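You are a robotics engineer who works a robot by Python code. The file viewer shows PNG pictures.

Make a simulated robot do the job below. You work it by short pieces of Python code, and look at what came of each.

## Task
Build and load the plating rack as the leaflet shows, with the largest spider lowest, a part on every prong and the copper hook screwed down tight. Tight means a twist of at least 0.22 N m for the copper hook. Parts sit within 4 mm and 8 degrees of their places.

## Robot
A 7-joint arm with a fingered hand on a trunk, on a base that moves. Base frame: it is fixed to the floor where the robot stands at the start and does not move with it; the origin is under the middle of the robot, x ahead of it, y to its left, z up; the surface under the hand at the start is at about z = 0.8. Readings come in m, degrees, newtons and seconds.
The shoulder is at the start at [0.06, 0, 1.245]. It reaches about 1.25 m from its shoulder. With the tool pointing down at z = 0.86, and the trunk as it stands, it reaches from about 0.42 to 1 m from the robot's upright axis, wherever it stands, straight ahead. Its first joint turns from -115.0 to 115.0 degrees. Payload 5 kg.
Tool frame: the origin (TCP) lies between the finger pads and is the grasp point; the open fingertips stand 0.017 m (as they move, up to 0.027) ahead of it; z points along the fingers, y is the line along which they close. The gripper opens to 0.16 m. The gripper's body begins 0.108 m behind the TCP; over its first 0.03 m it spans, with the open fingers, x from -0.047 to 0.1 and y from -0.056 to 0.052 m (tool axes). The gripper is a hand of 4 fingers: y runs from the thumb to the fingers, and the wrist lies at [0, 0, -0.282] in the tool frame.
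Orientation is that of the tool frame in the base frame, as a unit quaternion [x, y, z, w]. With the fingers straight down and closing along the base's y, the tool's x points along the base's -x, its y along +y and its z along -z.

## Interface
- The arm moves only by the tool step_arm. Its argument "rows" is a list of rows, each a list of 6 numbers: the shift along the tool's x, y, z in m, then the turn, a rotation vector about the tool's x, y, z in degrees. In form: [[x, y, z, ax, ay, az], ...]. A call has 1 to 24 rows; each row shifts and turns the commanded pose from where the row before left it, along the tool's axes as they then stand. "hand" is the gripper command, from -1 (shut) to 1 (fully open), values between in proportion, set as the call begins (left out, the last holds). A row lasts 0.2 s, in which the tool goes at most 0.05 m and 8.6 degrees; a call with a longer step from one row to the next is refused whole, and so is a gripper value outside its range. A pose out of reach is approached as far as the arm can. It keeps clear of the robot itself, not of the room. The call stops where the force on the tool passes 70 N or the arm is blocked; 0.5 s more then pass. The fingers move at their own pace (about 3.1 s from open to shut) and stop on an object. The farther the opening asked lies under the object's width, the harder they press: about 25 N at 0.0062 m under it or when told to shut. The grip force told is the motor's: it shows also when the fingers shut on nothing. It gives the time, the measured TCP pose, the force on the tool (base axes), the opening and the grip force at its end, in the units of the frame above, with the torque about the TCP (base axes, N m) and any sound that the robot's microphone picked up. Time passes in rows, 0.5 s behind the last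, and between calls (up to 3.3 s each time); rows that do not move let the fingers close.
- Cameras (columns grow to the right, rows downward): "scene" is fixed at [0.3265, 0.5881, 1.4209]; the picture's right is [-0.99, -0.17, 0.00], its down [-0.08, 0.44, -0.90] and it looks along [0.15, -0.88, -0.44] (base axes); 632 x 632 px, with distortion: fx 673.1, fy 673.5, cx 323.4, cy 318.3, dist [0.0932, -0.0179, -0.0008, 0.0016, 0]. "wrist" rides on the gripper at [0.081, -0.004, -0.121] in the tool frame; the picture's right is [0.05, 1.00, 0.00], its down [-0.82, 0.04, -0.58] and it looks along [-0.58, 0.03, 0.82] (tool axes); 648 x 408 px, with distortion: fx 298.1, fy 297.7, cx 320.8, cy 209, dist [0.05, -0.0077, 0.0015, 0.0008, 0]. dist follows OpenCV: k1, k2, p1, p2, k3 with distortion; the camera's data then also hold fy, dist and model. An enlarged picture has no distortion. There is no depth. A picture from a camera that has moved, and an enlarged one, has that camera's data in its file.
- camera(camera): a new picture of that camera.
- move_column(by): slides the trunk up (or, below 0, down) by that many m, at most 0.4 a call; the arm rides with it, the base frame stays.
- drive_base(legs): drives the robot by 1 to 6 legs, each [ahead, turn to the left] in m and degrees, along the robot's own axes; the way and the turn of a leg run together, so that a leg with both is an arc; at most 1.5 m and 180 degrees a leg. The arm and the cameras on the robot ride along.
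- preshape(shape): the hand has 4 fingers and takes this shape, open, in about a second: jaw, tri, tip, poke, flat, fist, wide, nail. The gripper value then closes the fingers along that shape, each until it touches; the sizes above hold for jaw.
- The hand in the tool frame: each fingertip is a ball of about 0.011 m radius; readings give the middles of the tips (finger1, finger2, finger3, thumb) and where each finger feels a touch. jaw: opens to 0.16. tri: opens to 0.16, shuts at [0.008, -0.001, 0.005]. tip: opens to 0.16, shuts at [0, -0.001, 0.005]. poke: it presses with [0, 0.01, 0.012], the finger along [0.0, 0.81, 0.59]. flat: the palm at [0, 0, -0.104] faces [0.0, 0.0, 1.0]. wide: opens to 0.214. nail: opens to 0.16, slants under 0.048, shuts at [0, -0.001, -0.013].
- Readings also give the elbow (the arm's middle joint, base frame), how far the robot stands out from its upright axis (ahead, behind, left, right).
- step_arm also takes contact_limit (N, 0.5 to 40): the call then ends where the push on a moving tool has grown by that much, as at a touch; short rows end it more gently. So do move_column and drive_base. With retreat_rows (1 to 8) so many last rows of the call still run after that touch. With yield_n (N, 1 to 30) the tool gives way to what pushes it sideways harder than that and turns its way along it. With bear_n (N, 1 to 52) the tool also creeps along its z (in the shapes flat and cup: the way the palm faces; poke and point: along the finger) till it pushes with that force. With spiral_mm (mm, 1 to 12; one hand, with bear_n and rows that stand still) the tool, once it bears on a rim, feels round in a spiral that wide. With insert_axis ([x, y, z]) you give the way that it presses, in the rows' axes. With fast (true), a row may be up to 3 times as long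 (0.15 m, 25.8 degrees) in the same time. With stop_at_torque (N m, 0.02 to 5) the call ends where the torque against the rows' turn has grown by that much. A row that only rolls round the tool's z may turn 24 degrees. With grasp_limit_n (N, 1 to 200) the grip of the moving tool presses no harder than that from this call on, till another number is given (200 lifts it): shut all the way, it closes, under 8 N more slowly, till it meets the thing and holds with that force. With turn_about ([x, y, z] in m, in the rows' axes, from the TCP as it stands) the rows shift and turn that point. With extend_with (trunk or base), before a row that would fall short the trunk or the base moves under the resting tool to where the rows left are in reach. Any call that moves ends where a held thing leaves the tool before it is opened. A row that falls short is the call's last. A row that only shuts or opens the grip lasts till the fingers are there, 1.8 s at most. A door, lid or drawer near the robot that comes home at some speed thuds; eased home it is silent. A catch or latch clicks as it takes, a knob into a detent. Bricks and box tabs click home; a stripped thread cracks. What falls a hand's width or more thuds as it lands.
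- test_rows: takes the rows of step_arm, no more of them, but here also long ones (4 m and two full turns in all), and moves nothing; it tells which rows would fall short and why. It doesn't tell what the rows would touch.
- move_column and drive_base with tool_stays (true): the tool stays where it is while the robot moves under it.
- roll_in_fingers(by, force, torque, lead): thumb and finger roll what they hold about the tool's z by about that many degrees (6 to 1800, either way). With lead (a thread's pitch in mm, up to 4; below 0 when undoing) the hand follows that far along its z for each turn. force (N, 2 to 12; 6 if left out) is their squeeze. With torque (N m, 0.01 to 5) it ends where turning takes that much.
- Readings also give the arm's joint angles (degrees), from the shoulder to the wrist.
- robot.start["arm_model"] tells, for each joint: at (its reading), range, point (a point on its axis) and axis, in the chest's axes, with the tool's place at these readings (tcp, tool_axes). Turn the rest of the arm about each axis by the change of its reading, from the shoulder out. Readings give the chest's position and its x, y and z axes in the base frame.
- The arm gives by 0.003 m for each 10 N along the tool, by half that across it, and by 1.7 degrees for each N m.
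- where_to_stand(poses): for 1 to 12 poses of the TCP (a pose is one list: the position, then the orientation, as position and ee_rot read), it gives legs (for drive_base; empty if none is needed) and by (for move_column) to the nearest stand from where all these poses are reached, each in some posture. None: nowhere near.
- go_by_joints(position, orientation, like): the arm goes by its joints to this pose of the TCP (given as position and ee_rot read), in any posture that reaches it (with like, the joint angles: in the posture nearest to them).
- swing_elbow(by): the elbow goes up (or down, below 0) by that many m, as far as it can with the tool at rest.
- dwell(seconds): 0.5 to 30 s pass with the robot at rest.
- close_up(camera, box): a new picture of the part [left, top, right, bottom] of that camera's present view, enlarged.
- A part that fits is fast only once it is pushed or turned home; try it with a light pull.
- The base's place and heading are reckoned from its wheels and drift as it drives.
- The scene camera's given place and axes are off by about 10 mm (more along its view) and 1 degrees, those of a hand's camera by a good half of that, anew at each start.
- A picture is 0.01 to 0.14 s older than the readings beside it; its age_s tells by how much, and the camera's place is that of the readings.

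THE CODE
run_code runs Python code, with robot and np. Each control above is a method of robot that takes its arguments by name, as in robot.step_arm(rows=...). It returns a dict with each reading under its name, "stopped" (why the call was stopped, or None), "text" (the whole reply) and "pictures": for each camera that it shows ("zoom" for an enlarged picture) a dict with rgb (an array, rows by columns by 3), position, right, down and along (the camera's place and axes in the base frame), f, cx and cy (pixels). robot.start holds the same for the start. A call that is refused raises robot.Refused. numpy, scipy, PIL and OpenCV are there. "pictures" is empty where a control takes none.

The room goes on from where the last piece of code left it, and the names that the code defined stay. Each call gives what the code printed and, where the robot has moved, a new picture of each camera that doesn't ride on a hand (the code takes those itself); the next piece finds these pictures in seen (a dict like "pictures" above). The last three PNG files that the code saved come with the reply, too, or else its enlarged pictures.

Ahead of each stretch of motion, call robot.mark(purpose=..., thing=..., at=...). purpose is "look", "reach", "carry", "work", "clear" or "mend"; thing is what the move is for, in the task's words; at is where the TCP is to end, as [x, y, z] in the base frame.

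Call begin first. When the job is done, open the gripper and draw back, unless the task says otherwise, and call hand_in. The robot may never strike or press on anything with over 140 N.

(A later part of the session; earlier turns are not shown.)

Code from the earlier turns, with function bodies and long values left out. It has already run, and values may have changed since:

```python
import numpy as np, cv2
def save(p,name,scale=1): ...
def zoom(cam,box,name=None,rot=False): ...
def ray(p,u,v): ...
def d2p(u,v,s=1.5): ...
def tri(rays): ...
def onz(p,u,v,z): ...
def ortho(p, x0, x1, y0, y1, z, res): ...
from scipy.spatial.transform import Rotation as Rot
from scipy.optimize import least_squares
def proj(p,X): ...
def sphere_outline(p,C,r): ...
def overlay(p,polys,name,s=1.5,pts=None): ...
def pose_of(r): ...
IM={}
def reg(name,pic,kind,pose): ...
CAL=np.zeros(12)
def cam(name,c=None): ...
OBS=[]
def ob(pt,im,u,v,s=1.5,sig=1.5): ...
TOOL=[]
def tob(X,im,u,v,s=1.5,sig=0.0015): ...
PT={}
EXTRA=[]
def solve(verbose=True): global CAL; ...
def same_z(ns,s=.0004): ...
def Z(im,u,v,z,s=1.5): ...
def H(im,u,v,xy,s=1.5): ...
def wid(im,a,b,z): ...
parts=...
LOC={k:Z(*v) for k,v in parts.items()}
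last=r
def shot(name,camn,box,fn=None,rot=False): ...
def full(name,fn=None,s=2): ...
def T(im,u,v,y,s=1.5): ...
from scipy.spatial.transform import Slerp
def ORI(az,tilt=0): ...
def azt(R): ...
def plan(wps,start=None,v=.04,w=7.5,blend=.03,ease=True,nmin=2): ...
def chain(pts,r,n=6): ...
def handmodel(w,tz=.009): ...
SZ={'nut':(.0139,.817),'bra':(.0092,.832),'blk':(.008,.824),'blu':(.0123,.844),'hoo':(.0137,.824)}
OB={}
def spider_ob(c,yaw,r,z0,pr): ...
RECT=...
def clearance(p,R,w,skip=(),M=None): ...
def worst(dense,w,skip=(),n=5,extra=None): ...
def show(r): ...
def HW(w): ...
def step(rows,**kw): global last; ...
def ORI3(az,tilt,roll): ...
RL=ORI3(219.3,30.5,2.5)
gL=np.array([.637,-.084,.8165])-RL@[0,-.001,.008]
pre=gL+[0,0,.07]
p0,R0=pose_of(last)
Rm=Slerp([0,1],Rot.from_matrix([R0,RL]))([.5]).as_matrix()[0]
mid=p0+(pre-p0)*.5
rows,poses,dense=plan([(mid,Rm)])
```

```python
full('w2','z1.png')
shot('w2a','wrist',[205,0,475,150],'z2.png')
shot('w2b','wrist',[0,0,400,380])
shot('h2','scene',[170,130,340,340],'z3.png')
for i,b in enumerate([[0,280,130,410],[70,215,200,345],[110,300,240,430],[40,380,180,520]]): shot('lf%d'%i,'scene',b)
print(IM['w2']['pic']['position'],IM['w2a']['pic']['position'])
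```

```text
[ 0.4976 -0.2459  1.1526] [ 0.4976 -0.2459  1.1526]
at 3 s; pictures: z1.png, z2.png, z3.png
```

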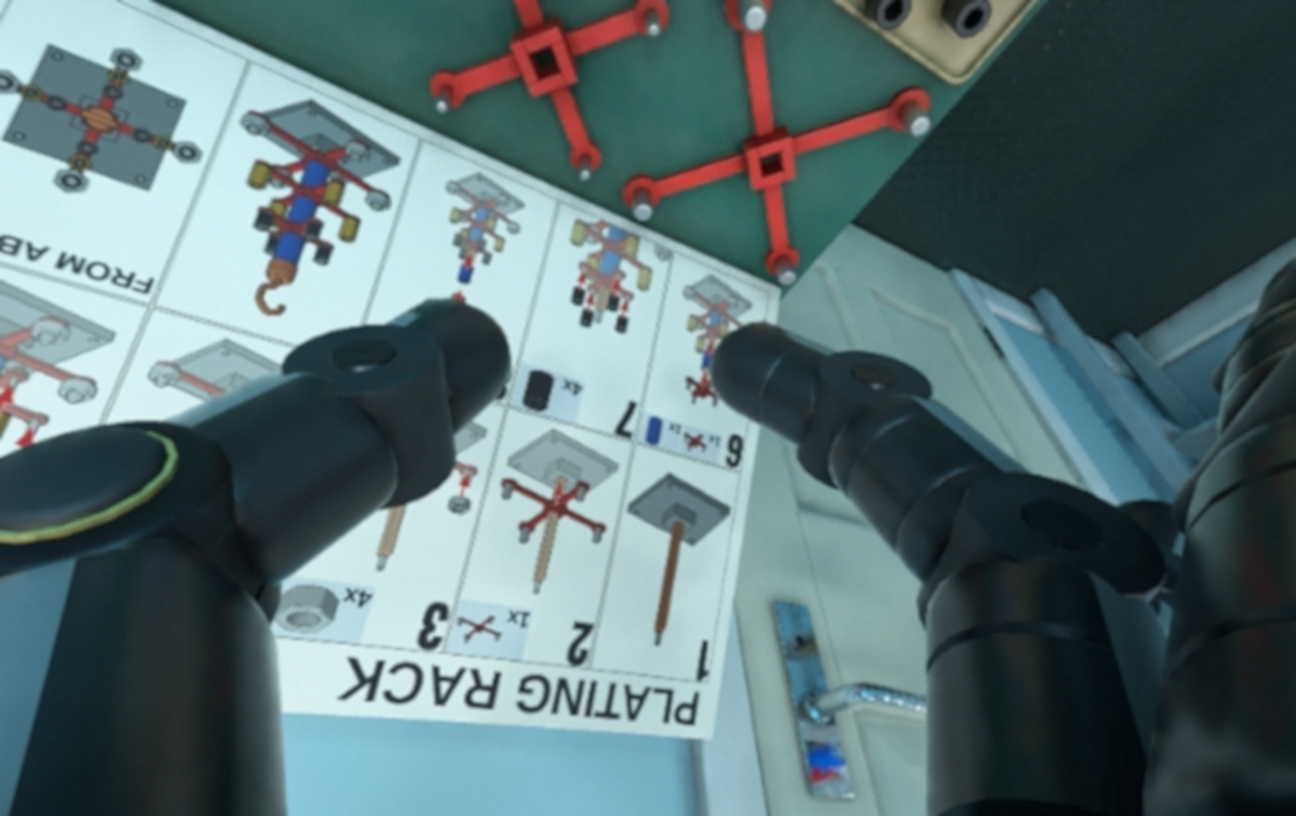

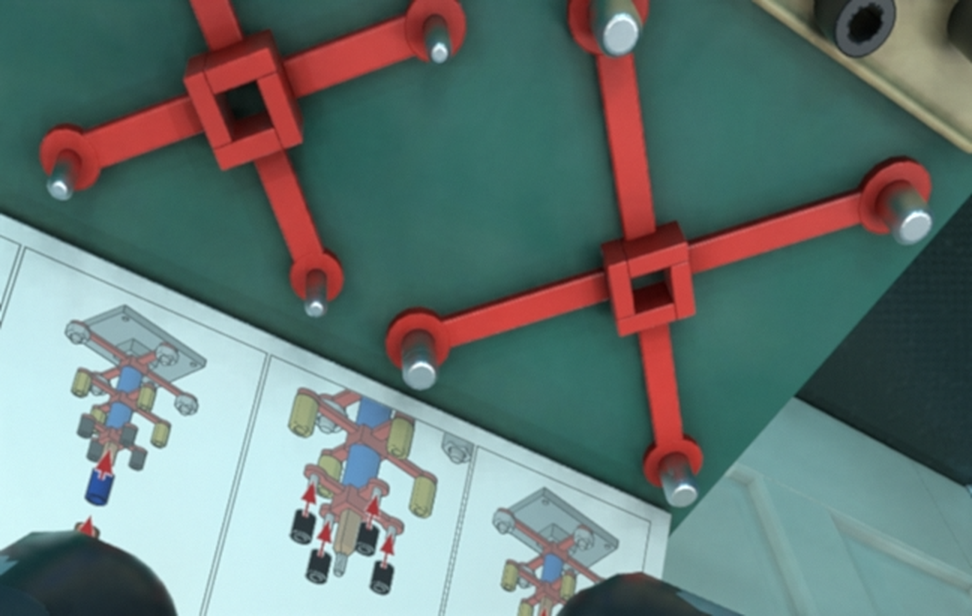

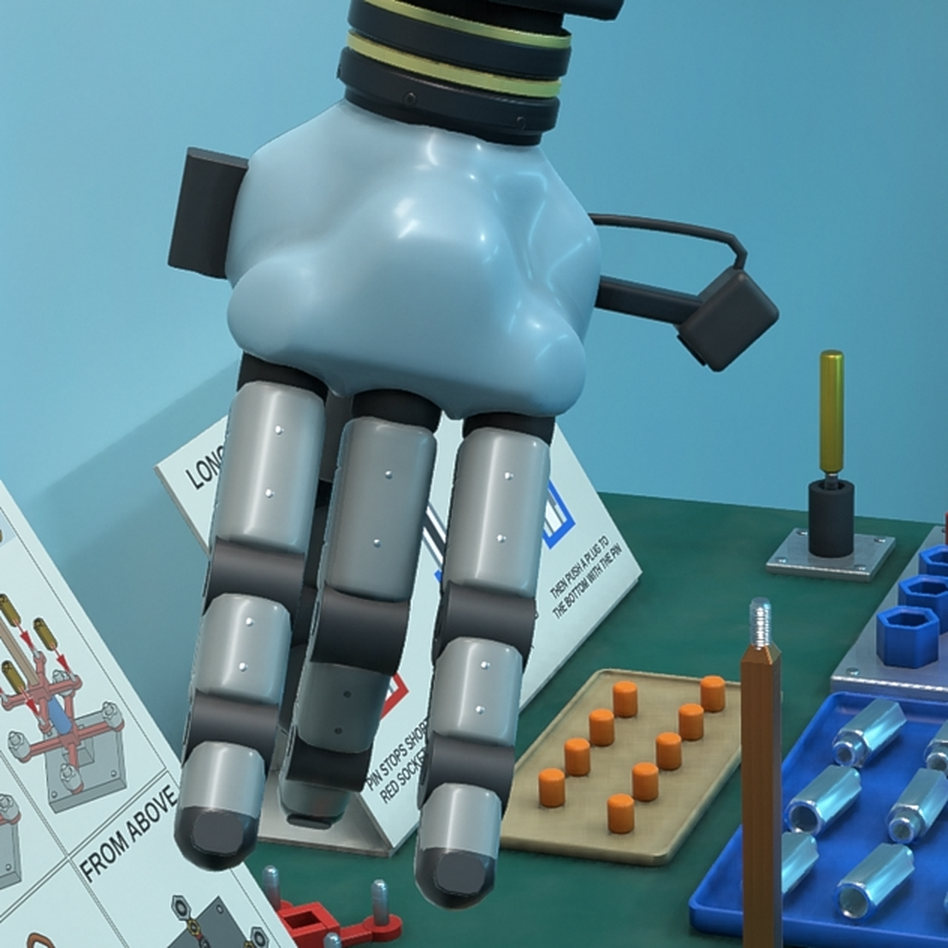

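```python
for k,q in {'Lp1':(420,375),'Lp2':(620,33),'Lp3':(914,227),'Lp4':(682,495),'Mp1':(59,190),'Mp3':(439,54),'Mp4':(315,308),'Lhub':(651,293),'Mhub':(246,111),'blk3':(865,24)}.items(): ob(k,'w2a',*q)
scr={'@3a':[('h1',291,329),('h2',278,429)],'@3b':[('h1',279,386),('h2',269,493)],'@3c':[('h1',258,510),('h2',248,621)],'@3d':[('h1',252,553),('h2',243,666)],
'@1a':[('h1',512,333),('h2',509,476)],'@1b':[('h1',502,391),('h2',501,538)],'@1c':[('h1',484,516),('h2',485,665)],'@1d':[('h1',478,560),('h2',480,709)]}
for k,v in scr.items():
    for im,a,b in v: ob(k,im,a,b,sig=1.5)
# leaflet features by plane-rectified matching
LO,LA,LB=RECT['leaf'];ea=LA/np.linalg.norm(LA);eb=LB-(LB@ea)*ea;eb/=np.linalg.norm(eb);RES=.0005
gu,gv=np.meshgrid(np.arange(0,.43,RES),np.arange(.305,0,-RES));GRID=LO+gu[...,None]*ea+gv[...,None]*eb
def rect(im):
    p=cam(im);uv=proj(p,GRID.reshape(-1,3)).reshape(GRID.shape[:2]+(2,)).astype(np.float32)
    dep=(GRID-p['position'])@p['along'];uv[dep<.02]=-100
    g=cv2.cvtColor(p['rgb'],cv2.COLOR_RGB2GRAY).astype(np.float32)
    out=cv2.remap(g,uv[...,0],uv[...,1],cv2.INTER_CUBIC,borderValue=-1000)
    return cv2.GaussianBlur(out,(0,0),1.3),uv
LF={};LFT={}
for im in ['lf0','lf1','lf2','lf3']:
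    g,uv=rect(im);m=cv2.erode((g>0).astype(np.uint8),np.ones((45,45),np.uint8))
    m[:25]=0;m[-25:]=0;m[:,:25]=0;m[:,-25:]=0
    for c in cv2.goodFeaturesToTrack(np.clip(g,0,255),40,.08,30,mask=m,blockSize=15)[:,0]:
        j,i=int(c[0]),int(c[1])
        if all(np.hypot(i-a,j-b)>55 for a,b in LF.values()):
            n='F%d'%len(LF);LF[n]=(i,j);LFT[n]=g[i-20:i+21,j-20:j+21].copy();OBS.append((n,im,float(uv[i,j,0]),float(uv[i,j,1]),.8))
def leafmatch(im,sig=.35,rad=16):
    g,uv=rect(im);cnt=0
    for n,(i,j) in LF.items():
        i0,j0=max(i-20-rad,0),max(j-20-rad,0);win=g[i0:i+21+rad,j0:j+21+rad]
        if g[i-20:i+21,j-20:j+21].min()<0: continue
        cc=cv2.matchTemplate(np.clip(win,0,255),LFT[n],cv2.TM_CCOEFF_NORMED);a,b=np.unravel_index(cc.argmax(),cc.shape)
        if cc.max()<.88 or a in(0,cc.shape[0]-1) or b in(0,cc.shape[1]-1): continue
        da=.5*(cc[a-1,b]-cc[a+1,b])/(cc[a-1,b]-2*cc[a,b]+cc[a+1,b]);db=.5*(cc[a,b-1]-cc[a,b+1])/(cc[a,b-1]-2*cc[a,b]+cc[a,b+1])
        X=LO+(j0+b+db+20)*RES*ea+(.305-(i0+a+da+20)*RES)*eb;u,v=proj(cam(im),X)[0]
        OBS.append((n,im,u,v,sig));cnt+=1
    print(im,cnt,'of',len(LF))
leafmatch('w1');leafmatch('w2b')
POSEC={}
def solve(verbose=True,thr=.7):
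    global CAL
    key=lambda im:tuple(np.round(IM[im]['pose'][0],3))
    names=sorted({o[0] for o in OBS})
    names=[n for n in names if len({(IM[o[1]]['kind'],key(o[1]) if (IM[o[1]]['kind']=='w')!=(n[0]=='@') else 0) for o in OBS if o[0]==n})>=2]
    obs=[o for o in OBS if o[0] in names]
    def init(n):
        rs=[]
        for o in obs:
            if o[0]==n:
                a,d=ray(cam(o[1]),o[2],o[3])
                if n[0]=='@': pp,RR=IM[o[1]]['pose'];a=RR.T@(a-pp);d=RR.T@d
                rs.append((a,d))
        return tri(rs)[0]
    X0=[PT[n] if n in PT else init(n) for n in names]
    ims=sorted({o[1] for o in obs}|{t[1] for t in TOOL})
    keys=sorted({key(i) for i in ims if IM[i]['kind']=='w'}|{key(o[1]) for o in obs if o[0][0]=='@'});nk=len(keys)
    idx={n:i for i,n in enumerate(names)}
    G={i:[o for o in obs if o[1]==i] for i in ims}
    G={i:(np.array([idx[o[0]] for o in g],int),np.array([o[0][0]=='@' for o in g],bool),np.array([o[2:4] for o in g]),np.array([o[4] for o in g])) for i,g in G.items() if g}
    def res(x,det=False):
        c=x[:12];pc=x[12:12+6*nk].reshape(-1,6);XA=x[12+6*nk:].reshape(-1,3);r=[];D=[]
        for i,(ii,at,uv,s) in G.items():
            p=cam(i,c);W=XA[ii].copy();pp,RR=IM[i]['pose']
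            if key(i) in keys:
                d=pc[keys.index(key(i))];dR=Rot.from_rotvec(d[:3]).as_matrix()
                if IM[i]['kind']=='w': W=(W-pp-d[3:])@dR+pp
                else: W[at]=W[at]@(dR@RR).T+pp+d[3:]
            e=proj(p,W)-uv;r.append((e/s[:,None]).ravel())
            if det:
                dep=(W-p['position'])@p['along']
                D+=[(names[a],i,np.round(b*dd/p['f']*1000,2)) for a,b,dd in zip(ii,e,dep)]
        for T_,i,u,v,s in TOOL:
            p=cam(i,c);pp,RR=IM[i]['pose'];W=pp+RR@T_;dep=(W-p['position'])@p['along']
            e=(proj(p,W)[0]-[u,v])*dep/p['f'];r.append(e/s)
        r.append(c/np.array([.015,.015,.015,.008,.008,.02,.009,.009,.009,.005,.005,.012]))
        r.append((pc/np.array([.0008]*3+[.0003]*3)).ravel())
        X=dict(zip(names,XA))
        for f in EXTRA: r.append(np.atleast_1d(f(X)))
        return D if det else np.concatenate(r)
    s=least_squares(res,np.r_[CAL,np.ravel([POSEC.get(k,np.zeros(6)) for k in keys]),np.ravel(X0)],x_scale=0.001,loss='soft_l1',f_scale=2,max_nfev=25)
    CAL=s.x[:12];PT.update(dict(zip(names,s.x[12+6*nk:].reshape(-1,3))));POSEC.update(dict(zip(keys,s.x[12:12+6*nk].reshape(-1,6))))
    sd=np.sqrt(np.diag(np.linalg.inv(s.jac.T@s.jac)))
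    print('cost',round(s.cost,1),len(s.fun),'scene rot',np.degrees(CAL[:3]),'t',CAL[3:6]*1000,'wrist rot',np.degrees(CAL[6:9]),'t',CAL[9:]*1000)
    print('sd',np.degrees(sd[:3]),sd[3:6]*1000,np.degrees(sd[6:9]),sd[9:12]*1000)
    for k in keys: print(' pose',np.array(k),np.round(np.degrees(POSEC[k][:3]),3),np.round(POSEC[k][3:]*1000,2))
    if verbose:
        for n,q in zip(names,sd[12+6*nk:].reshape(-1,3)):
            if n[0]!='F' and (verbose is True or n in verbose): print(n,PT[n],np.round(q*1000,1))
    for d in res(s.x,True):
        if np.abs(d[2]).max()>thr: print(' res',d)
solve()
```

```text
w1 40 of 56
w2b 35 of 56
cost 31.0 486 scene rot [ 0.2822 -0.2984  0.0535] t [ 3.3917 -1.3827 22.2975] wrist rot [ 0.1012 -0.3131 -0.619 ] t [ 2.991   6.1877 17.312 ]
sd [0.1134 0.2122 0.1072] [3.1364 1.8172 2.1719] [0.1361 0.1358 0.1687] [0.9225 0.8145 0.7259]
 pose [ 0.56  -0.309  1.218] [-0.003 -0.016 -0.001] [ 0.25 -0.04 -0.05]
 pose [ 0.56  -0.309  1.219] [ 0.016  0.02  -0.026] [-0.16 -0.16 -0.  ]
 pose [ 0.596 -0.197  1.058] [-0.019 -0.01   0.02 ] [-0.09  0.2   0.05]
@1a [ 0.0288  0.0582 -0.0996] [0.7 1.9 0.8]
@1b [ 0.0286  0.0707 -0.0865] [0.7 1.9 0.8]
@1c [ 0.0285  0.0933 -0.0589] [0.7 1.8 0.8]
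@1d [ 0.0286  0.1009 -0.0494] [0.7 1.7 0.8]
@3a [-0.0314  0.0572 -0.0996] [0.7 1.9 0.8]
@3b [-0.0313  0.0713 -0.0867] [0.7 1.9 0.8]
@3c [-0.0317  0.0936 -0.059 ] [0.7 1.7 0.8]
@3d [-0.0313  0.1016 -0.0497] [0.7 1.7 0.8]
Lhub [ 0.6378 -0.0883  0.8194] [1.  1.1 1.4]
Lp1 [ 0.6866 -0.1491  0.8269] [1.1 1.1 1.3]
Lp2 [ 0.5775 -0.1375  0.8272] [0.9 1.  1.3]
Lp3 [ 0.5888 -0.0291  0.8271] [1.  1.1 1.3]
Lp4 [ 0.6976 -0.0403  0.8268] [1.1 1.2 1.3]
Mhub [ 0.6337 -0.2219  0.8196] [1.1 1.1 1.4]
Mp1 [ 0.6691 -0.2654  0.8269] [1.2 1.1 1.4]
Mp2 [ 0.5908 -0.2575  0.8269] [1.1 1.1 1.4]
Mp3 [ 0.599  -0.1793  0.8269] [1.  1.  1.4]
Mp4 [ 0.677  -0.1877  0.8268] [1.1 1.1 1.4]
blk1 [ 0.4956 -0.2274  0.8264] [1.1 1.1 1.3]
blk3 [ 0.5521 -0.0785  0.8264] [0.9 1.  1.3]
blk4 [ 0.5414 -0.0408  0.8263] [0.9 1.1 1.3]
blockNL [ 0.5325 -0.4169  0.8331] [1.5 1.2 1.6]
blue1 [ 0.5056 -0.2667  0.8463] [1.1 1.1 1.3]
blue2 [ 0.527  -0.2312  0.846 ] [1.  1.1 1.3]
blue3 [ 0.5005 -0.0631  0.8465] [0.9 1.1 1.3]
brass2 [ 0.5293 -0.1171  0.8342] [0.9 1.1 1.3]
brass3 [ 0.5074 -0.0208  0.8342] [0.9 1.1 1.3]
footNL [ 0.5192 -0.4291  0.8326] [1.5 1.2 1.6]
footNR [ 0.5074 -0.4277  0.8333] [1.5 1.2 1.6]
nut2 [ 0.5149 -0.1849  0.8199] [1.  1.1 1.4]
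screwFL [ 0.5569 -0.4888  0.8159] [1.7 1.3 1.6]
screwNL [ 0.5672 -0.39    0.8159] [1.4 1.2 1.6]
shoulderNL [ 0.5189 -0.4285  0.9911] [1.2 1.1 1.3]
shoulderNR [ 0.5072 -0.4269  0.9915] [1.2 1.1 1.3]
top [ 0.5126 -0.434   1.0124] [1.2 1.1 1.2]
 res ('Lhub', 'w2a', array([ 0.77, -0.11]))
 res ('blk1', 'wtray', array([-0.23, -0.88]))
at 3 s; pictures: none, as the robot has not moved
```

```python
EXTRA.append(lambda X:np.array([np.mean([X['@1'+c][0] for c in 'abcd'])-.03,np.mean([X['@3'+c][0] for c in 'abcd'])+.03])/.0003)
solve(['Lhub','top','Lp1','blk4','brass3'])
GONE=set()
def rebuild():
    global TZ,TRAYZ
    TZ=PT['Lhub'][2]-.016;TRAYZ=PT['blue2'][2]-.040
    hs={'nut':.0136,'bra':.028,'blk':.020,'blu':.040,'hoo':0}
    for k,v in parts.items():
        LOC[k]=PT[k].copy() if k in PT and k!='hook' else Z(v[0],v[1],v[2],TRAYZ+hs[k[:3]])
        if k not in GONE: OB[k]=[(LOC[k][0],LOC[k][1],SZ[k[:3]][0],.8,TRAYZ+(hs[k[:3]] or .02))]
    if 'hook' not in GONE: OB['hook'].append((LOC['hook'][0],LOC['hook'][1],.018,.82,TRAYZ+.071))
    if 'L' not in GONE: OB['L']=spider_ob(PT['Lhub'],39.3,.078,TZ,.006)
    if 'M' not in GONE: OB['M']=spider_ob(PT['Mhub'],39.3,.055,TZ,.0035)
    LOC['S']=Z('wsm',475,318,TZ+.016)
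    if 'S' not in GONE: OB['S']=spider_ob(LOC['S'],39.3,.036,TZ,.0035)
    m=PT['top'];OB['mast']=[(m[0],m[1],.0085,.8,m[2]-.018),(m[0],m[1],.004,.8,m[2]),(m[0],m[1],.028,.8,m[2]-.18),(m[0],m[1],.07,.8,m[2]-.198)]
rebuild()
cL=np.mean([PT['Lp%d'%i] for i in(1,2,3,4)],0);print(cL,TZ,TRAYZ)
gL=np.array([cL[0],cL[1],TZ+.0155])-RL@[0,-.001,.005]
rows,poses,dense=plan([(gL+[0,0,.075],RL),(gL+[0,0,.05],RL)],blend=.025);print(len(rows),worst(dense,.04))
step(rows,hand=HW(.034))
full('w3','z1.png')
shot('h3','scene',[100,380,330,590],'z2.png')
```

```text
cost 33.0 488 scene rot [ 0.3289 -0.4047  0.1008] t [ 5.8465 -0.5436 22.7662] wrist rot [ 0.0734 -0.3082 -0.695 ] t [ 3.055   5.6675 16.7684]
sd [0.1111 0.2134 0.1042] [2.9814 1.7683 2.1481] [0.1385 0.1401 0.1697] [0.9143 0.7707 0.6744]
 pose [ 0.56  -0.309  1.218] [-0.007 -0.024 -0.002] [ 0.29 -0.07 -0.04]
 pose [ 0.56  -0.309  1.219] [ 0.011  0.022 -0.034] [-0.08 -0.17 -0.07]
 pose [ 0.596 -0.197  1.058] [-0.016  0.004  0.025] [-0.04  0.3   0.14]
Lhub [ 0.6372 -0.0885  0.8195] [1.  1.1 1.3]
Lp1 [ 0.686  -0.1493  0.827 ] [1.1 1.1 1.3]
blk4 [ 0.5407 -0.0411  0.8263] [0.9 1.1 1.3]
brass3 [ 0.5067 -0.0212  0.8341] [0.9 1.1 1.3]
top [ 0.5122 -0.4343  1.0123] [1.2 1.1 1.2]
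 res ('Lhub', 'w2a', array([ 0.8 , -0.13]))
 res ('blk1', 'wtray', array([-0.22, -0.84]))
[ 0.637  -0.0892  0.8271] 0.8035163947114106 0.8058835981533331
7 [('f1-brass3', 33.0), ('th-L', 39.5), ('f2-L', 40.3), ('f1-blue3', 42.0), ('f1-blk4', 42.1)]
t 5.2 stopped None p [ 0.635  -0.0916  0.8742] az/tilt/roll (np.float64(219.51), np.float64(30.7), np.float64(2.21)) F [-0.1, -0.1, 1.0] T [-0.01, -0.01, -0.03] w 0.033 gf 0.0
  tips [0.0001, 0.0269, 0.0056] [0.0007, -0.0302, 0.0039] j [54.3, 54.3, 37.4, 124.7, -9.3, -1.0, -152.1]
  | joints allow a turn about the tool's z of: [360.0, -100.0]
at 5 s; pictures: scene, z1.png, z2.png
```

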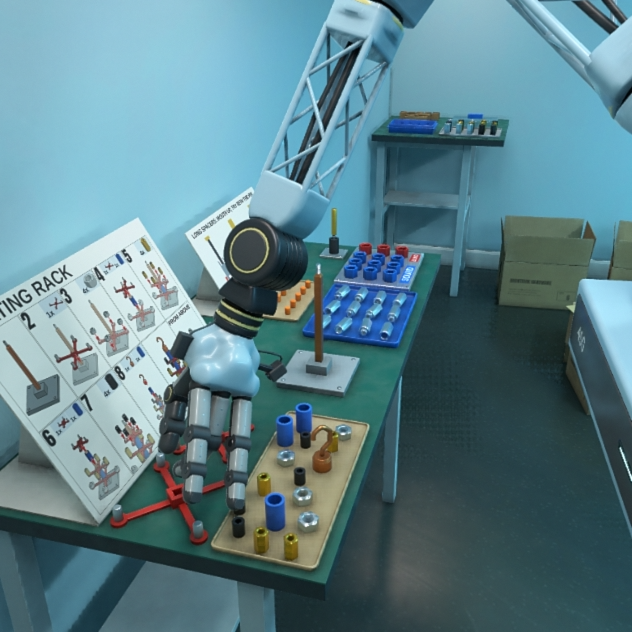

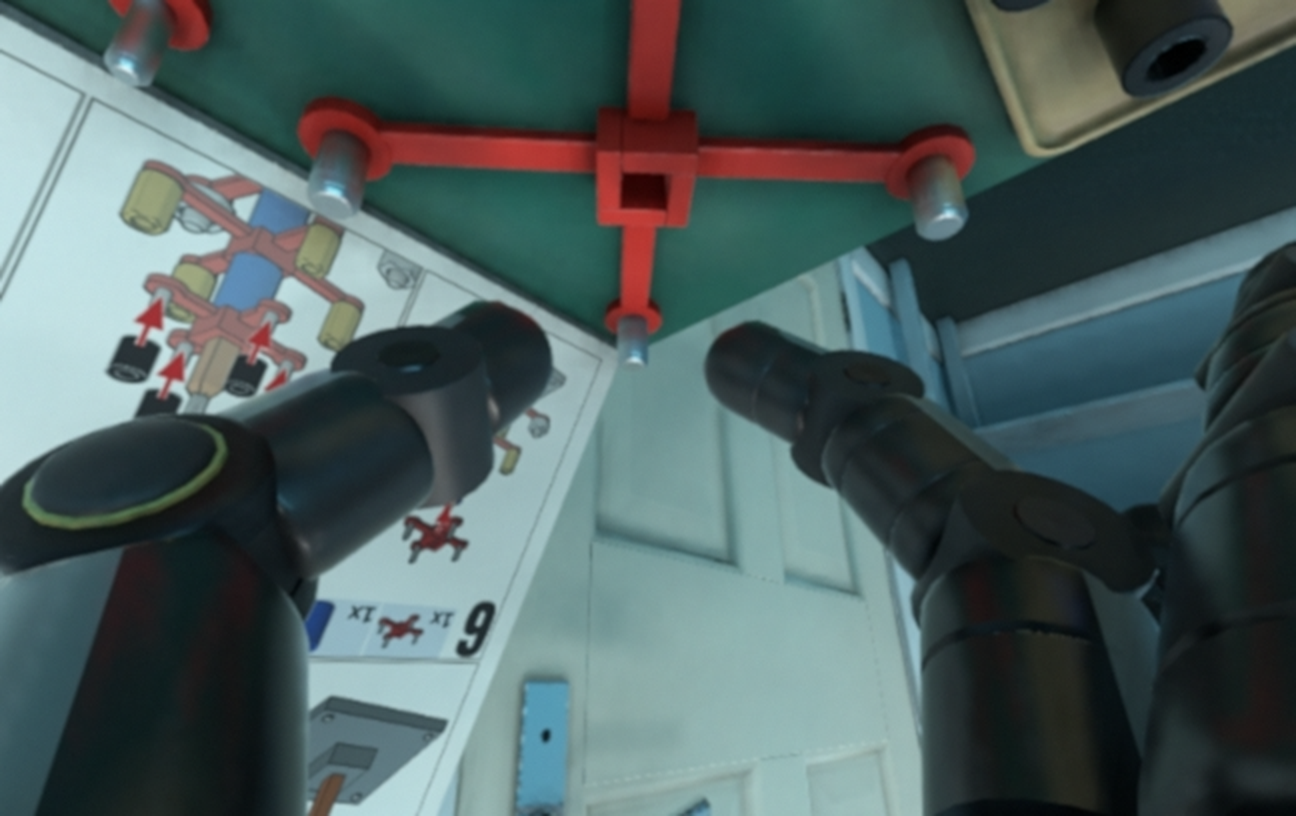

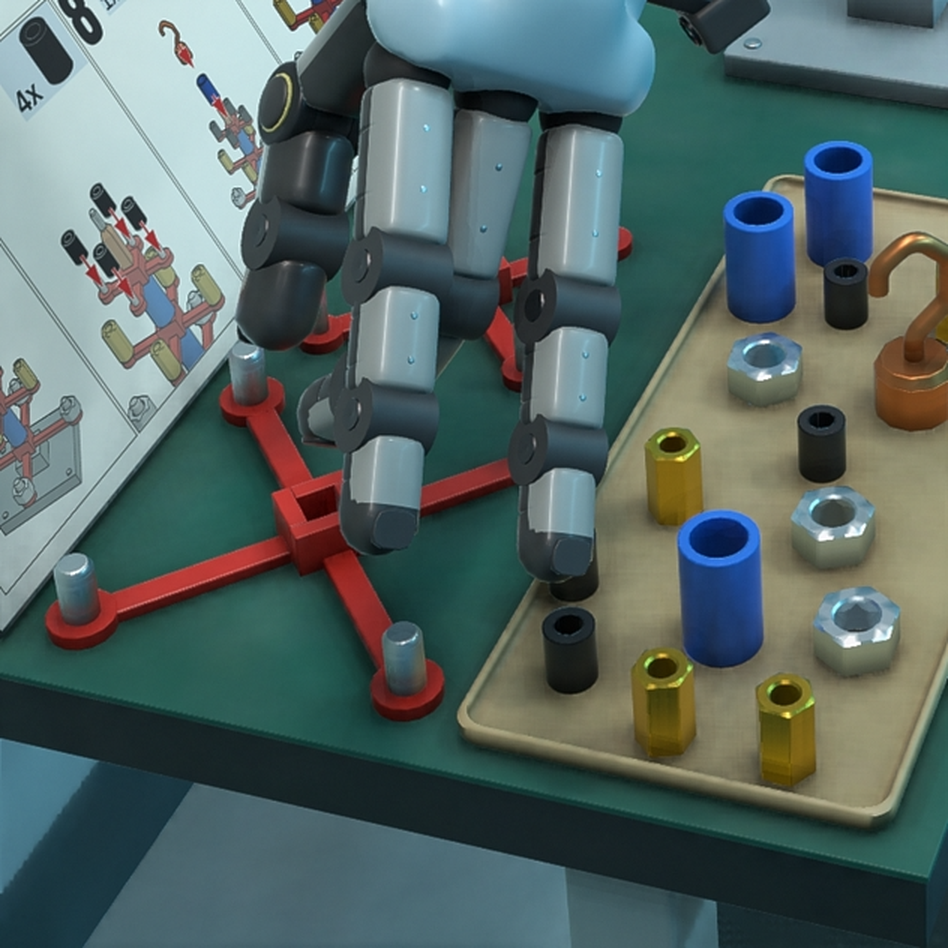

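```python
shot('w3a','wrist',[130,30,510,200],'z1.png')
shot('w3b','wrist',[230,40,410,215],'z2.png')
shot('w3c','wrist',[0,0,330,330])
shot('w3d','wrist',[440,0,648,140],'z3.png')
```

```text
at 5 s; pictures: z1.png, z2.png, z3.png
```

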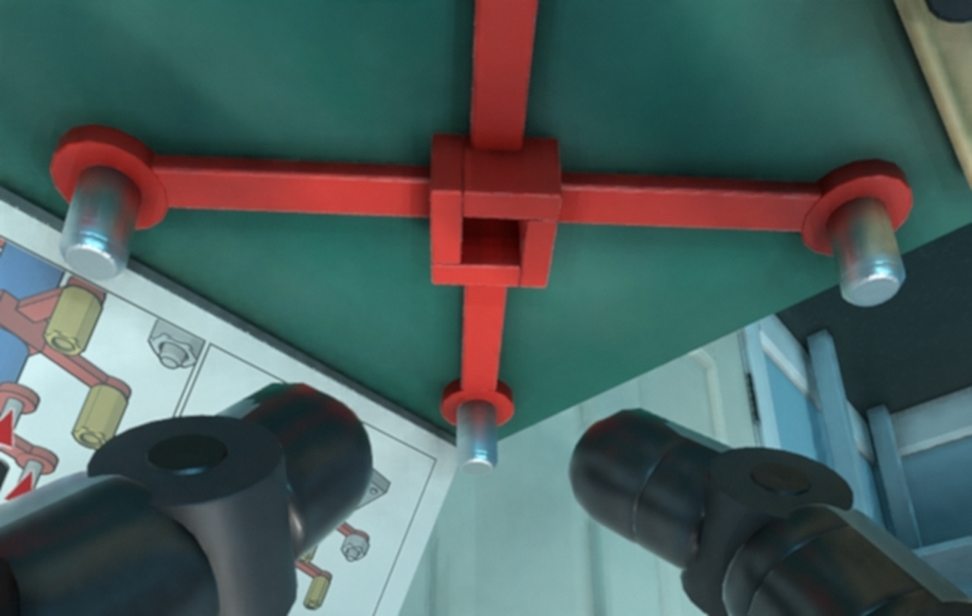

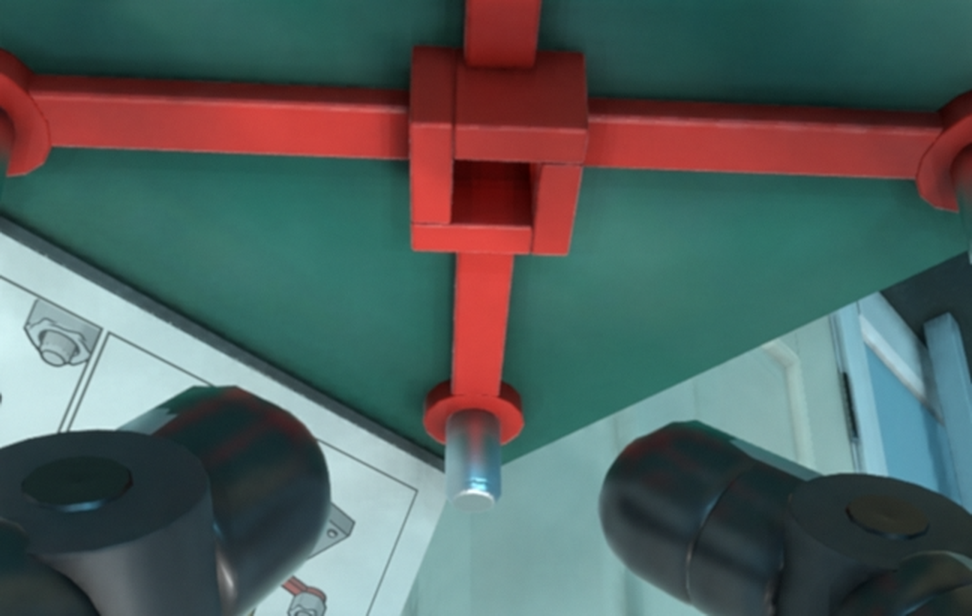

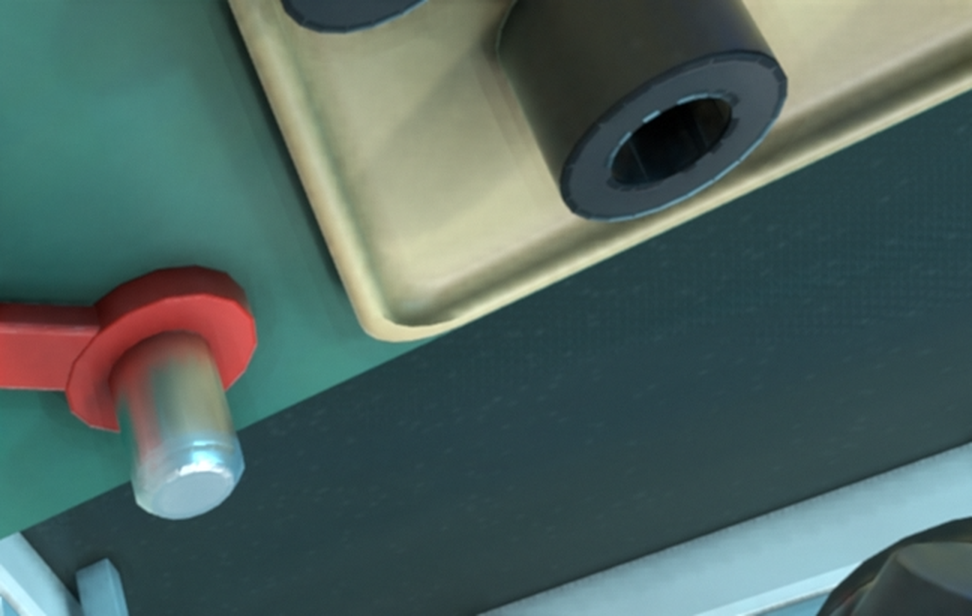

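```python
ob('Lp1','w3a',92,263);ob('Lp3','w3a',874,291);ob('Lp4','w3b',473,502);ob('blk4','w3d',671,141,sig=2);ob('Mp4','w3',126,70,2,2)
# hub top corners
for n,a,b in [('Lc1',(252,305),(411,249)),('Lc2',(533,210),(409,123)),('Lc3',(629,379),(589,130)),('Lc4',(344,478),(570,256))]:
    ob(n,'Lhub',*a,sig=3);ob(n,'w3b',*b,sig=2)
ob('Lb3','Lhub',648,526,sig=3);ob('Lb3','w3b',585,53,sig=2)
for n,q in {'@3a':(427,128),'@3b':(423,188),'@3c':(414,315),'@3d':(412,359),'@1a':(598,173),'@1b':(594,233),'@1c':(586,355),'@1d':(583,397)}.items(): ob(n,'h3',*q)
leafmatch('w3c',sig=.6)
solve(['Lhub','top','Lp1','Lp2','Lp3','Lp4','blk4','brass3','Lc1','Lc2','Lc3','Lc4','Lb3','@1a','@1b','@1c','@1d'],thr=.5)
pp,RR=pose_of(last);tp=np.array(last['fingertips'])@RR.T+pp
overlay(cam('w3b'),[sphere_outline(cam('w3b'),t,.011) for t in tp[[1,3]]],'z1.png')
overlay(cam('h3'),[sphere_outline(cam('h3'),t,.011) for t in tp],'z2.png')
print(tp)
```

```text
w3c 5 of 56
cost 59.4 550 scene rot [ 0.2541 -0.4324  0.1542] t [ 6.4451 -0.9342 19.3734] wrist rot [ 0.0394 -0.2082 -0.6406] t [ 2.9146  5.7728 16.3645]
sd [0.0931 0.2058 0.0803] [2.8543 1.5245 1.2017] [0.1214 0.121  0.1558] [0.8416 0.7434 0.637 ]
 pose [ 0.56  -0.309  1.218] [-0.009 -0.018 -0.01 ] [ 0.19 -0.07 -0.06]
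 pose [ 0.56  -0.309  1.219] [ 0.011  0.055 -0.033] [-0.03 -0.19  0.09]
 pose [ 0.596 -0.197  1.058] [-0.011 -0.023  0.014] [ 0.04  0.86 -0.05]
 pose [ 0.635 -0.092  0.874] [ 0.005 -0.005  0.019] [-0.05 -0.22  0.03]
@1a [ 0.0302  0.0566 -0.0994] [0.3 1.1 0.7]
@1b [ 0.0299  0.0687 -0.0859] [0.3 1.2 0.8]
@1c [ 0.0297  0.0917 -0.0583] [0.3 1.2 0.8]
@1d [ 0.0297  0.0993 -0.0488] [0.3 1.2 0.8]
Lb3 [ 0.6201 -0.0853  0.8021] [0.8 0.8 0.9]
Lc1 [ 0.6548 -0.0892  0.8174] [0.8 0.9 0.9]
Lc2 [ 0.6358 -0.1046  0.8174] [0.8 0.9 0.9]
Lc3 [ 0.6202 -0.0854  0.8175] [0.7 0.8 0.9]
Lc4 [ 0.6389 -0.0697  0.8178] [0.7 0.9 0.9]
Lhub [ 0.6376 -0.087   0.8188] [0.8 0.9 1. ]
Lp1 [ 0.6864 -0.1474  0.8265] [0.9 0.9 0.9]
Lp2 [ 0.5771 -0.1364  0.8266] [0.8 0.8 0.9]
Lp3 [ 0.5885 -0.0276  0.8266] [0.7 0.8 0.9]
Lp4 [ 0.6974 -0.0386  0.8265] [0.8 0.9 0.9]
blk4 [ 0.541  -0.0395  0.8254] [0.6 0.8 0.8]
brass3 [ 0.5067 -0.0194  0.8334] [0.7 0.9 0.9]
top [ 0.5122 -0.4342  1.0116] [1.2 1.  1.1]
 res ('@1b', 'h1', array([-0.02,  0.89]))
 res ('@1c', 'h1', array([-0.01,  0.67]))
 res ('@3b', 'h2', array([ 0.2 , -0.77]))
 res ('@3b', 'h3', array([-0.21,  0.59]))
 res ('@3c', 'h3', array([-0.5 ,  0.68]))
 res ('@3d', 'h3', array([-0.55,  0.84]))
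 res ('@1b', 'h3', array([ 0.59, -0.58]))
 res ('@1c', 'h3', array([ 0.61, -0.76]))
 res ('@1d', 'h3', array([ 0.62, -0.69]))
 res ('F25', 'w1', array([0.3 , 0.53]))
 res ('Lhub', 'w2a', array([ 0.76, -0.12]))
 res ('Lp1', 'wsp', array([ 1.27, -0.28]))
 res ('Lhub', 'wsp', array([-0.66,  0.04]))
 res ('Mhub', 'wsp', array([-0.02, -0.52]))
 res ('blue2', 'wtray', array([0.58, 0.19]))
 res ('blk1', 'wtray', array([-0.14, -0.86]))
[[ 0.5331 -0.0186  0.8743]
 [ 0.6199 -0.069   0.8704]
 [ 0.5715  0.0154  0.9064]
 [ 0.6552 -0.1139  0.8693]]
at 5 s; pictures: z1.png, z2.png
```

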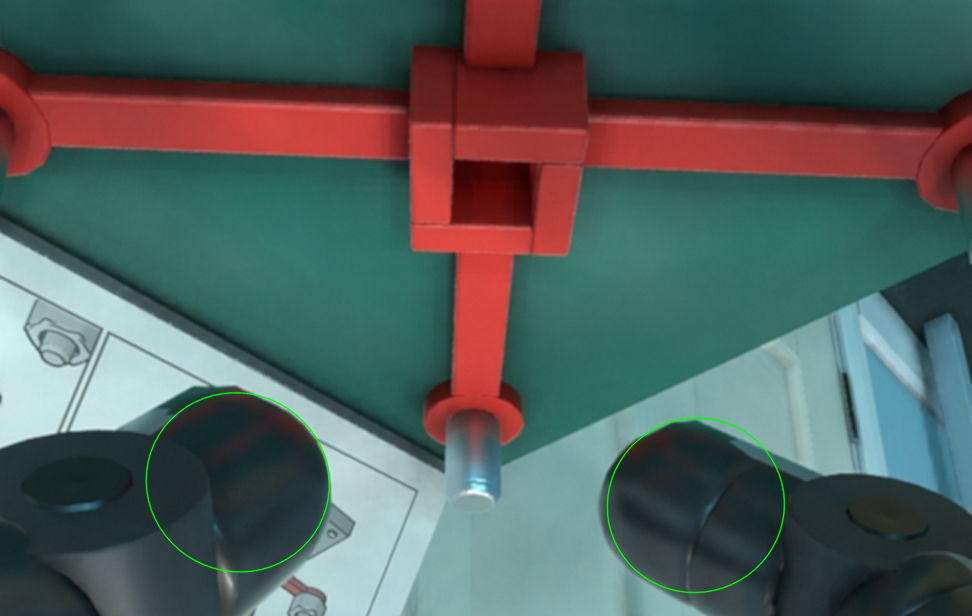

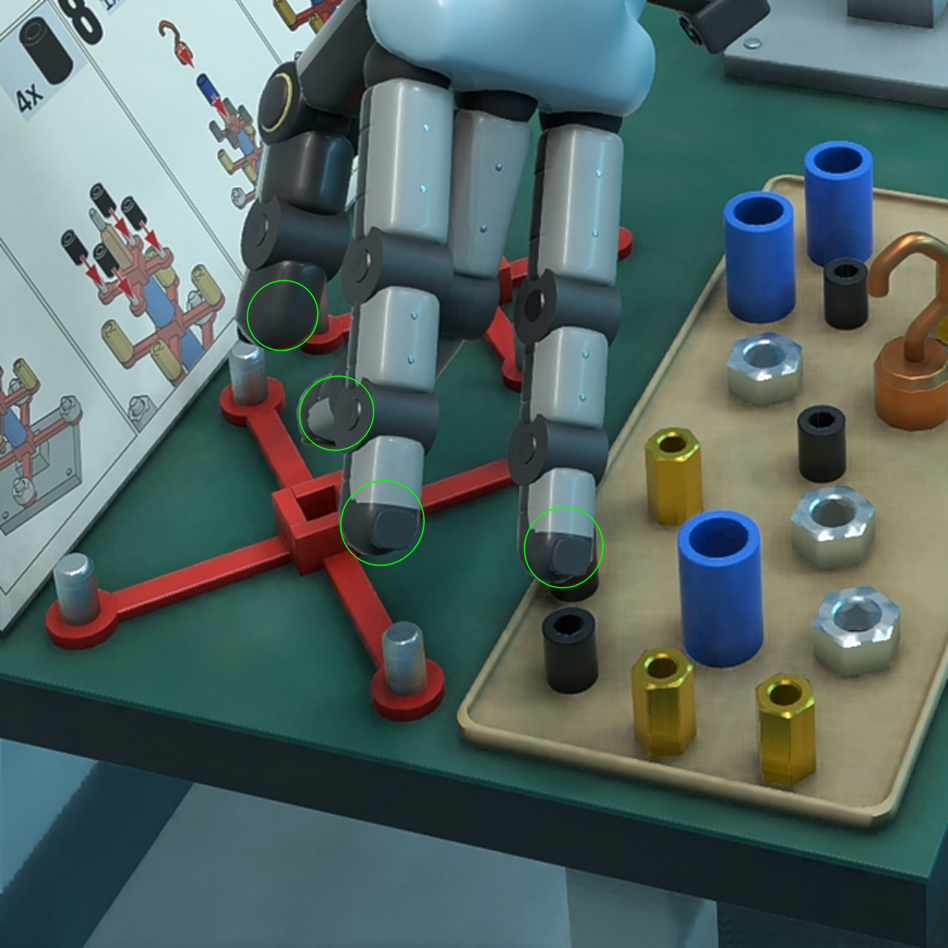

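```python
print(last['fingertips'])
def TP(im,u,v,ax,val,s=1.5):
    o,d=ray(cam(im),*d2p(u,v,s));pp,RR=IM[im]['pose'];o=RR.T@(o-pp);d=RR.T@d
    return o+d*(val-o[ax])/d[ax]
for n,q,x in [('f1pip',(535,299),.018),('f1dip',(527,456),.019),('f3pip',(362,265),-.042),('f3dip',(349,411),-.041),('thpip',(278,101),-.016),('thdip',(258,235),-.014)]: print(n,TP('h3',*q,0,x))
for n,q,x in [('f2dip',(867,372),.011),('f2pip',(1056,522),.012),('thdip',(410,355),.014),('thpip',(124,472),.016)]: print(n,TP('w3',*q,0,x,2))
for n,q,x in [('f2dip',(1100,405),.011),('f2pip',(1185,565),.012),('thdip',(120,345),.014),('thpip',(45,490),.016)]: print('open',n,TP('w1',*q,0,x,2))
```

```text
[[0.03, 0.121, -0.0125], [0.0001, 0.0269, 0.0056], [-0.0304, 0.1241, -0.0139], [0.0007, -0.0302, 0.0039]]
f1pip [ 0.018   0.0726 -0.0631]
f1dip [ 0.019   0.1015 -0.0283]
f3pip [-0.042   0.0774 -0.0649]
f3dip [-0.041   0.102  -0.0333]
thpip [-0.016  -0.061  -0.0546]
thdip [-0.014  -0.0396 -0.0172]
f2dip [ 0.011   0.043  -0.0126]
f2pip [ 0.012   0.0559 -0.0521]
thdip [ 0.014  -0.0397 -0.0208]
thpip [ 0.016  -0.0613 -0.0556]
open f2dip [ 0.011   0.0846 -0.0199]
open f2pip [ 0.012   0.0706 -0.0585]
open thdip [ 0.014  -0.0843 -0.0226]
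open thpip [ 0.016  -0.0664 -0.059 ]
at 5 s; pictures: none, as the robot has not moved
```

```python
def joint(x,y,z,r,hw):
    return [[x+s*hw,y+(r-.001)*np.cos(t),z+(r-.001)*np.sin(t),.001] for s in(-1,0,1) for t in np.arange(0,6.28,.523)]
def handmodel(w,tz=.0058):
    M={};h=w/2+.011;t=w/2+.013
    ft,fd,fp=[0,h,tz],[0,h+.016,tz-.018],[0,.056+(w-.033)*.3,-.052]
    tt,td,tp=[0,-t,.004],[0,-t-.010,-.020],[0,-.061-(w-.033)*.3,-.055]
    M['f2']=chain([ft,fd,fp,[0,.037,-.106]],.011)+joint(*fd,.0115,.011)+joint(*fp,.013,.012)
    M['th']=chain([tt,td,tp,[0,-.037,-.106]],.013)+joint(*td,.0145,.013)+joint(*tp,.017,.015)
    for n,x in(('f1',.03),('f3',-.03)):
        M[n]=chain([[x,.122,-.013],[x,.102,-.030],[x,.075,-.064],[x,.037,-.106]],.011)+joint(x,.102,-.030,.0115,.011)+joint(x,.075,-.064,.013,.012)
    M['palm']=[[x,y,z,.012] for x in np.linspace(-.037,.037,6) for y in np.linspace(-.045,.045,7) for z in(-.118,-.14,-.16)]+[[-.056,y,z,.006] for y in(-.012,0,.012) for z in(-.131,-.15)]
    M['cam']=[[x,y,z,.012] for x,z in((.06,-.137),(.086,-.127),(.094,-.143),(.088,-.12)) for y in(-.014,0,.008)]
    M['arm']=chain([[0,0,-.2],[0,0,-.3]],.05)
    return {k:np.array(v) for k,v in M.items()}
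rebuild();TZ=.802
cL=np.mean([PT['Lp%d'%i] for i in(1,2,3,4)],0);print(cL,np.mean([PT['Lc%d'%i] for i in(1,2,3,4)],0))
OB['L']=spider_ob(cL,39.3,.078,TZ,.006)
for az in(219.3,212,210,208,206):
  for roll in(0,2):
    R=ORI3(az,30.5,roll);g=np.array([cL[0],cL[1],TZ+.0165])-R@[0,0,.005]
    print(az,roll,worst(([g+[0,0,d] for d in(0,.005,.01,.02)],[R]*4),.033,n=6))
```

```text
[ 0.6373 -0.0875  0.8266] [ 0.6375 -0.0872  0.8175]
219.3 0 [('f1-blk4', -5.8), ('th-L', 0.4), ('f2-L', 0.8), ('th-table', 5.4), ('f2-table', 5.8), ('f1-brass3', 6.5)]
219.3 2 [('f1-blk4', -3.6), ('th-L', -0.7), ('f2-L', 1.8), ('th-table', 4.3), ('f1-brass3', 6.5), ('f2-table', 6.8)]
212 0 [('f1-blk4', -2.7), ('th-L', 0.4), ('f2-L', 0.8), ('th-table', 5.4), ('f2-table', 5.8), ('f1-table', 6.8)]
212 2 [('th-L', -0.7), ('f1-blk4', 0.2), ('f2-L', 1.8), ('th-table', 4.3), ('f2-table', 6.8), ('f1-table', 11.0)]
210 0 [('th-L', 0.5), ('f1-blk4', 0.5), ('f2-L', 0.9), ('th-table', 5.4), ('f2-table', 5.8), ('f1-table', 6.8)]
210 2 [('th-L', -0.6), ('f1-blk4', 1.1), ('f2-L', 1.8), ('th-table', 4.3), ('f2-table', 6.8), ('f1-table', 11.0)]
208 0 [('th-L', 0.6), ('f2-L', 1.0), ('f1-blk4', 2.6), ('th-table', 5.4), ('f2-table', 5.8), ('f1-table', 6.8)]
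208 2 [('th-L', -0.4), ('f2-L', 1.9), ('th-table', 4.3), ('f1-blk4', 4.3), ('f2-table', 6.8), ('f1-table', 11.0)]
206 0 [('th-L', 0.8), ('f2-L', 1.1), ('th-table', 5.4), ('f1-blk4', 5.5), ('f2-table', 5.8), ('f1-table', 6.8)]
206 2 [('th-L', -0.2), ('f2-L', 2.1), ('th-table', 4.3), ('f2-table', 6.8), ('f1-blk4', 7.3), ('f1-table', 11.0)]
at 5 s; pictures: none, as the robot has not moved
```

```python
RL=ORI3(207,30.5,1);gL=np.array([cL[0],cL[1]+.0001,TZ+.0165])-RL@[0,0,.005]
rows,poses,dense=plan([(gL+[0,0,.02],RL),(gL,RL)],v=.015,w=5,blend=0);print(len(rows),worst(dense,.033),gL)
step(rows+[[0]*6]*2)
shot('w4','wrist',[200,100,440,260],'z1.png');shot('h4','scene',[150,450,310,580],'z2.png')
```

```text
6 [('th-L', 0.2), ('f2-L', 1.5), ('th-table', 4.8), ('f1-blk4', 5.0), ('f2-table', 6.3)] [ 0.6351 -0.0886  0.8228]
t 7.0 stopped None p [ 0.6339 -0.0891  0.8229] az/tilt/roll (np.float64(206.93), np.float64(30.58), np.float64(0.69)) F [-0.2, -1.2, 6.3] T [-0.16, -0.15, -0.04] w 0.0339 gf 0.0
  tips [-0.0002, 0.0265, 0.0067] [0.0, -0.0288, 0.0036] j [47.2, 57.5, 30.6, 127.0, -3.9, -16.3, -146.1]
  | mean force: [-0.5, -1.03, 7.35]
  | touch: [-, [0.006, 0.0268, 0.0178], -, [0.0043, -0.0327, 0.0181]]
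  | joints allow a turn about the tool's z of: [270.0, -150.0]
at 7 s; pictures: scene, z1.png, z2.png
```

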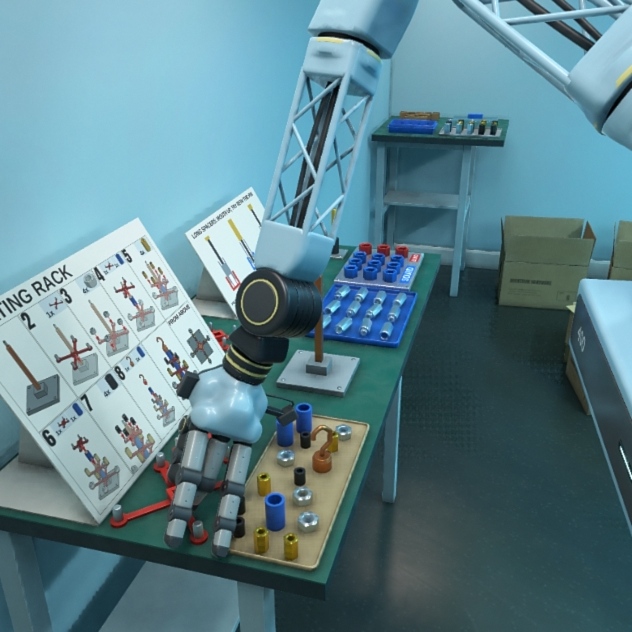

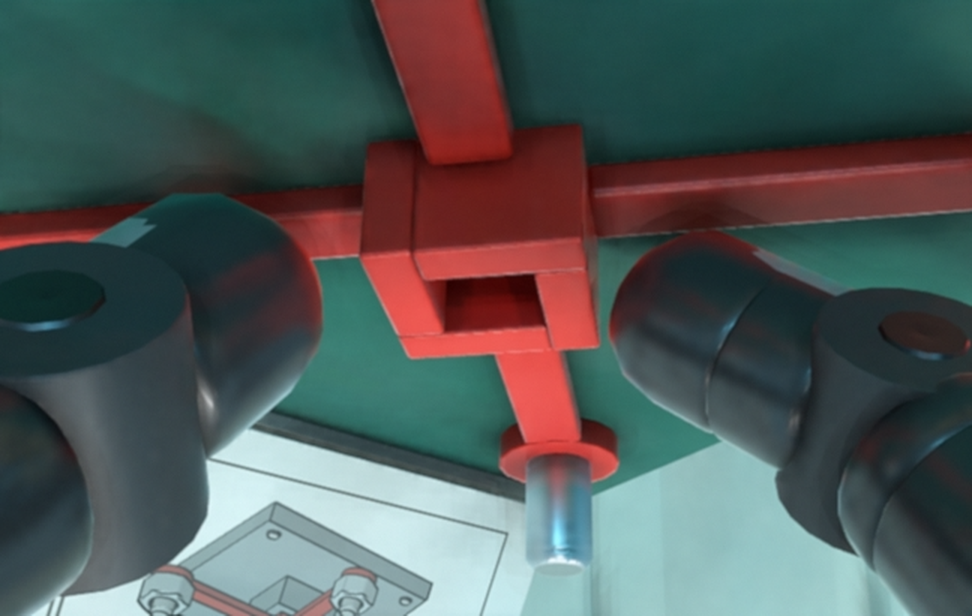

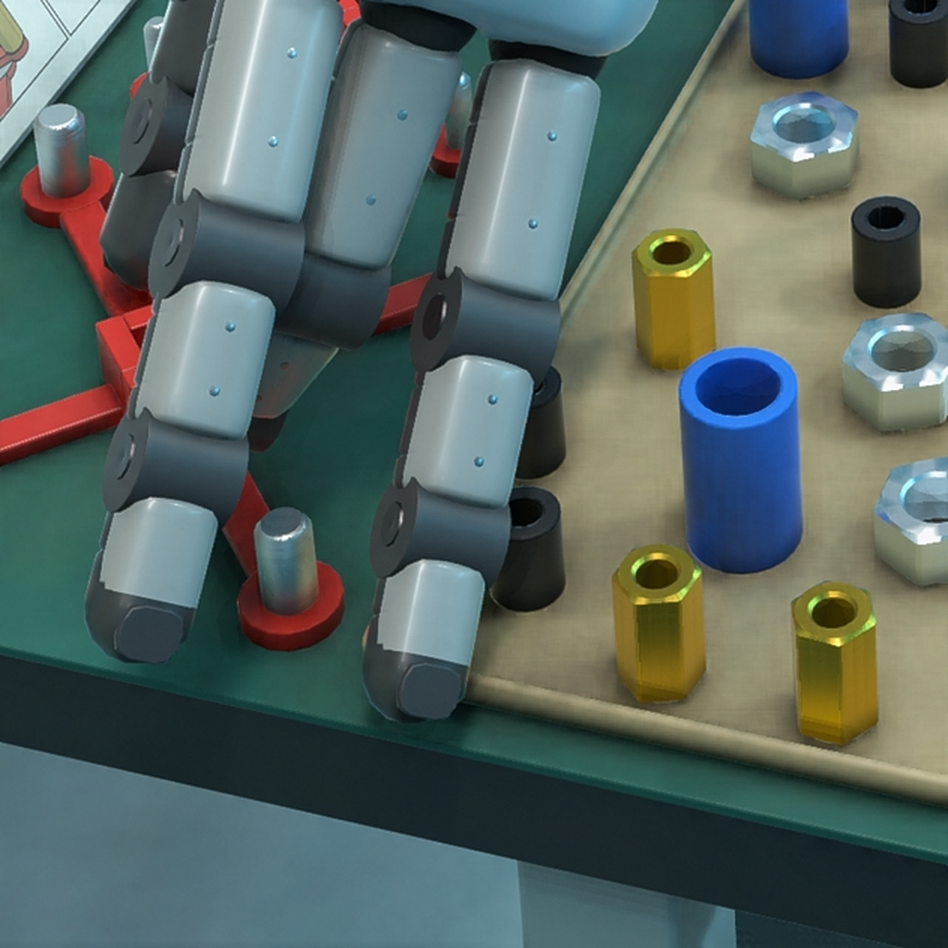

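```python
def wrow(d,R=None):
    R=pose_of(last)[1] if R is None else R
    return [float(x) for x in R.T@np.array(d,float)]+[0.,0.,0.]
Z6=[0.]*6
step([wrow([0,0,.0007]),Z6,Z6,Z6],hand=HW(.012),grasp_limit_n=14)
shot('w5','wrist',[200,100,440,260],'z1.png');full('w5f','z2.png')
```

```text
t 8.3 stopped None p [ 0.6336 -0.0886  0.8217] az/tilt/roll (np.float64(206.77), np.float64(30.53), np.float64(0.61)) F [-0.9, 0.7, 6.9] T [-0.14, -0.04, -0.14] w 0.023 gf 14.1
  tips [0.0001, 0.0223, 0.0063] [0.0004, -0.0209, 0.0032] j [47.0, 57.4, 30.5, 127.1, -3.6, -16.5, -146.0]
  | mean force: [-1.39, -2.21, 7.75]
  | touch: [[0.0363, 0.1075, -0.0025], [0.0017, 0.0168, 0.0132], -, [0.0048, -0.0189, 0.0132]]
  | joints allow a turn about the tool's z of: [270.0, -150.0]
at 8 s; pictures: scene, z1.png, z2.png
```

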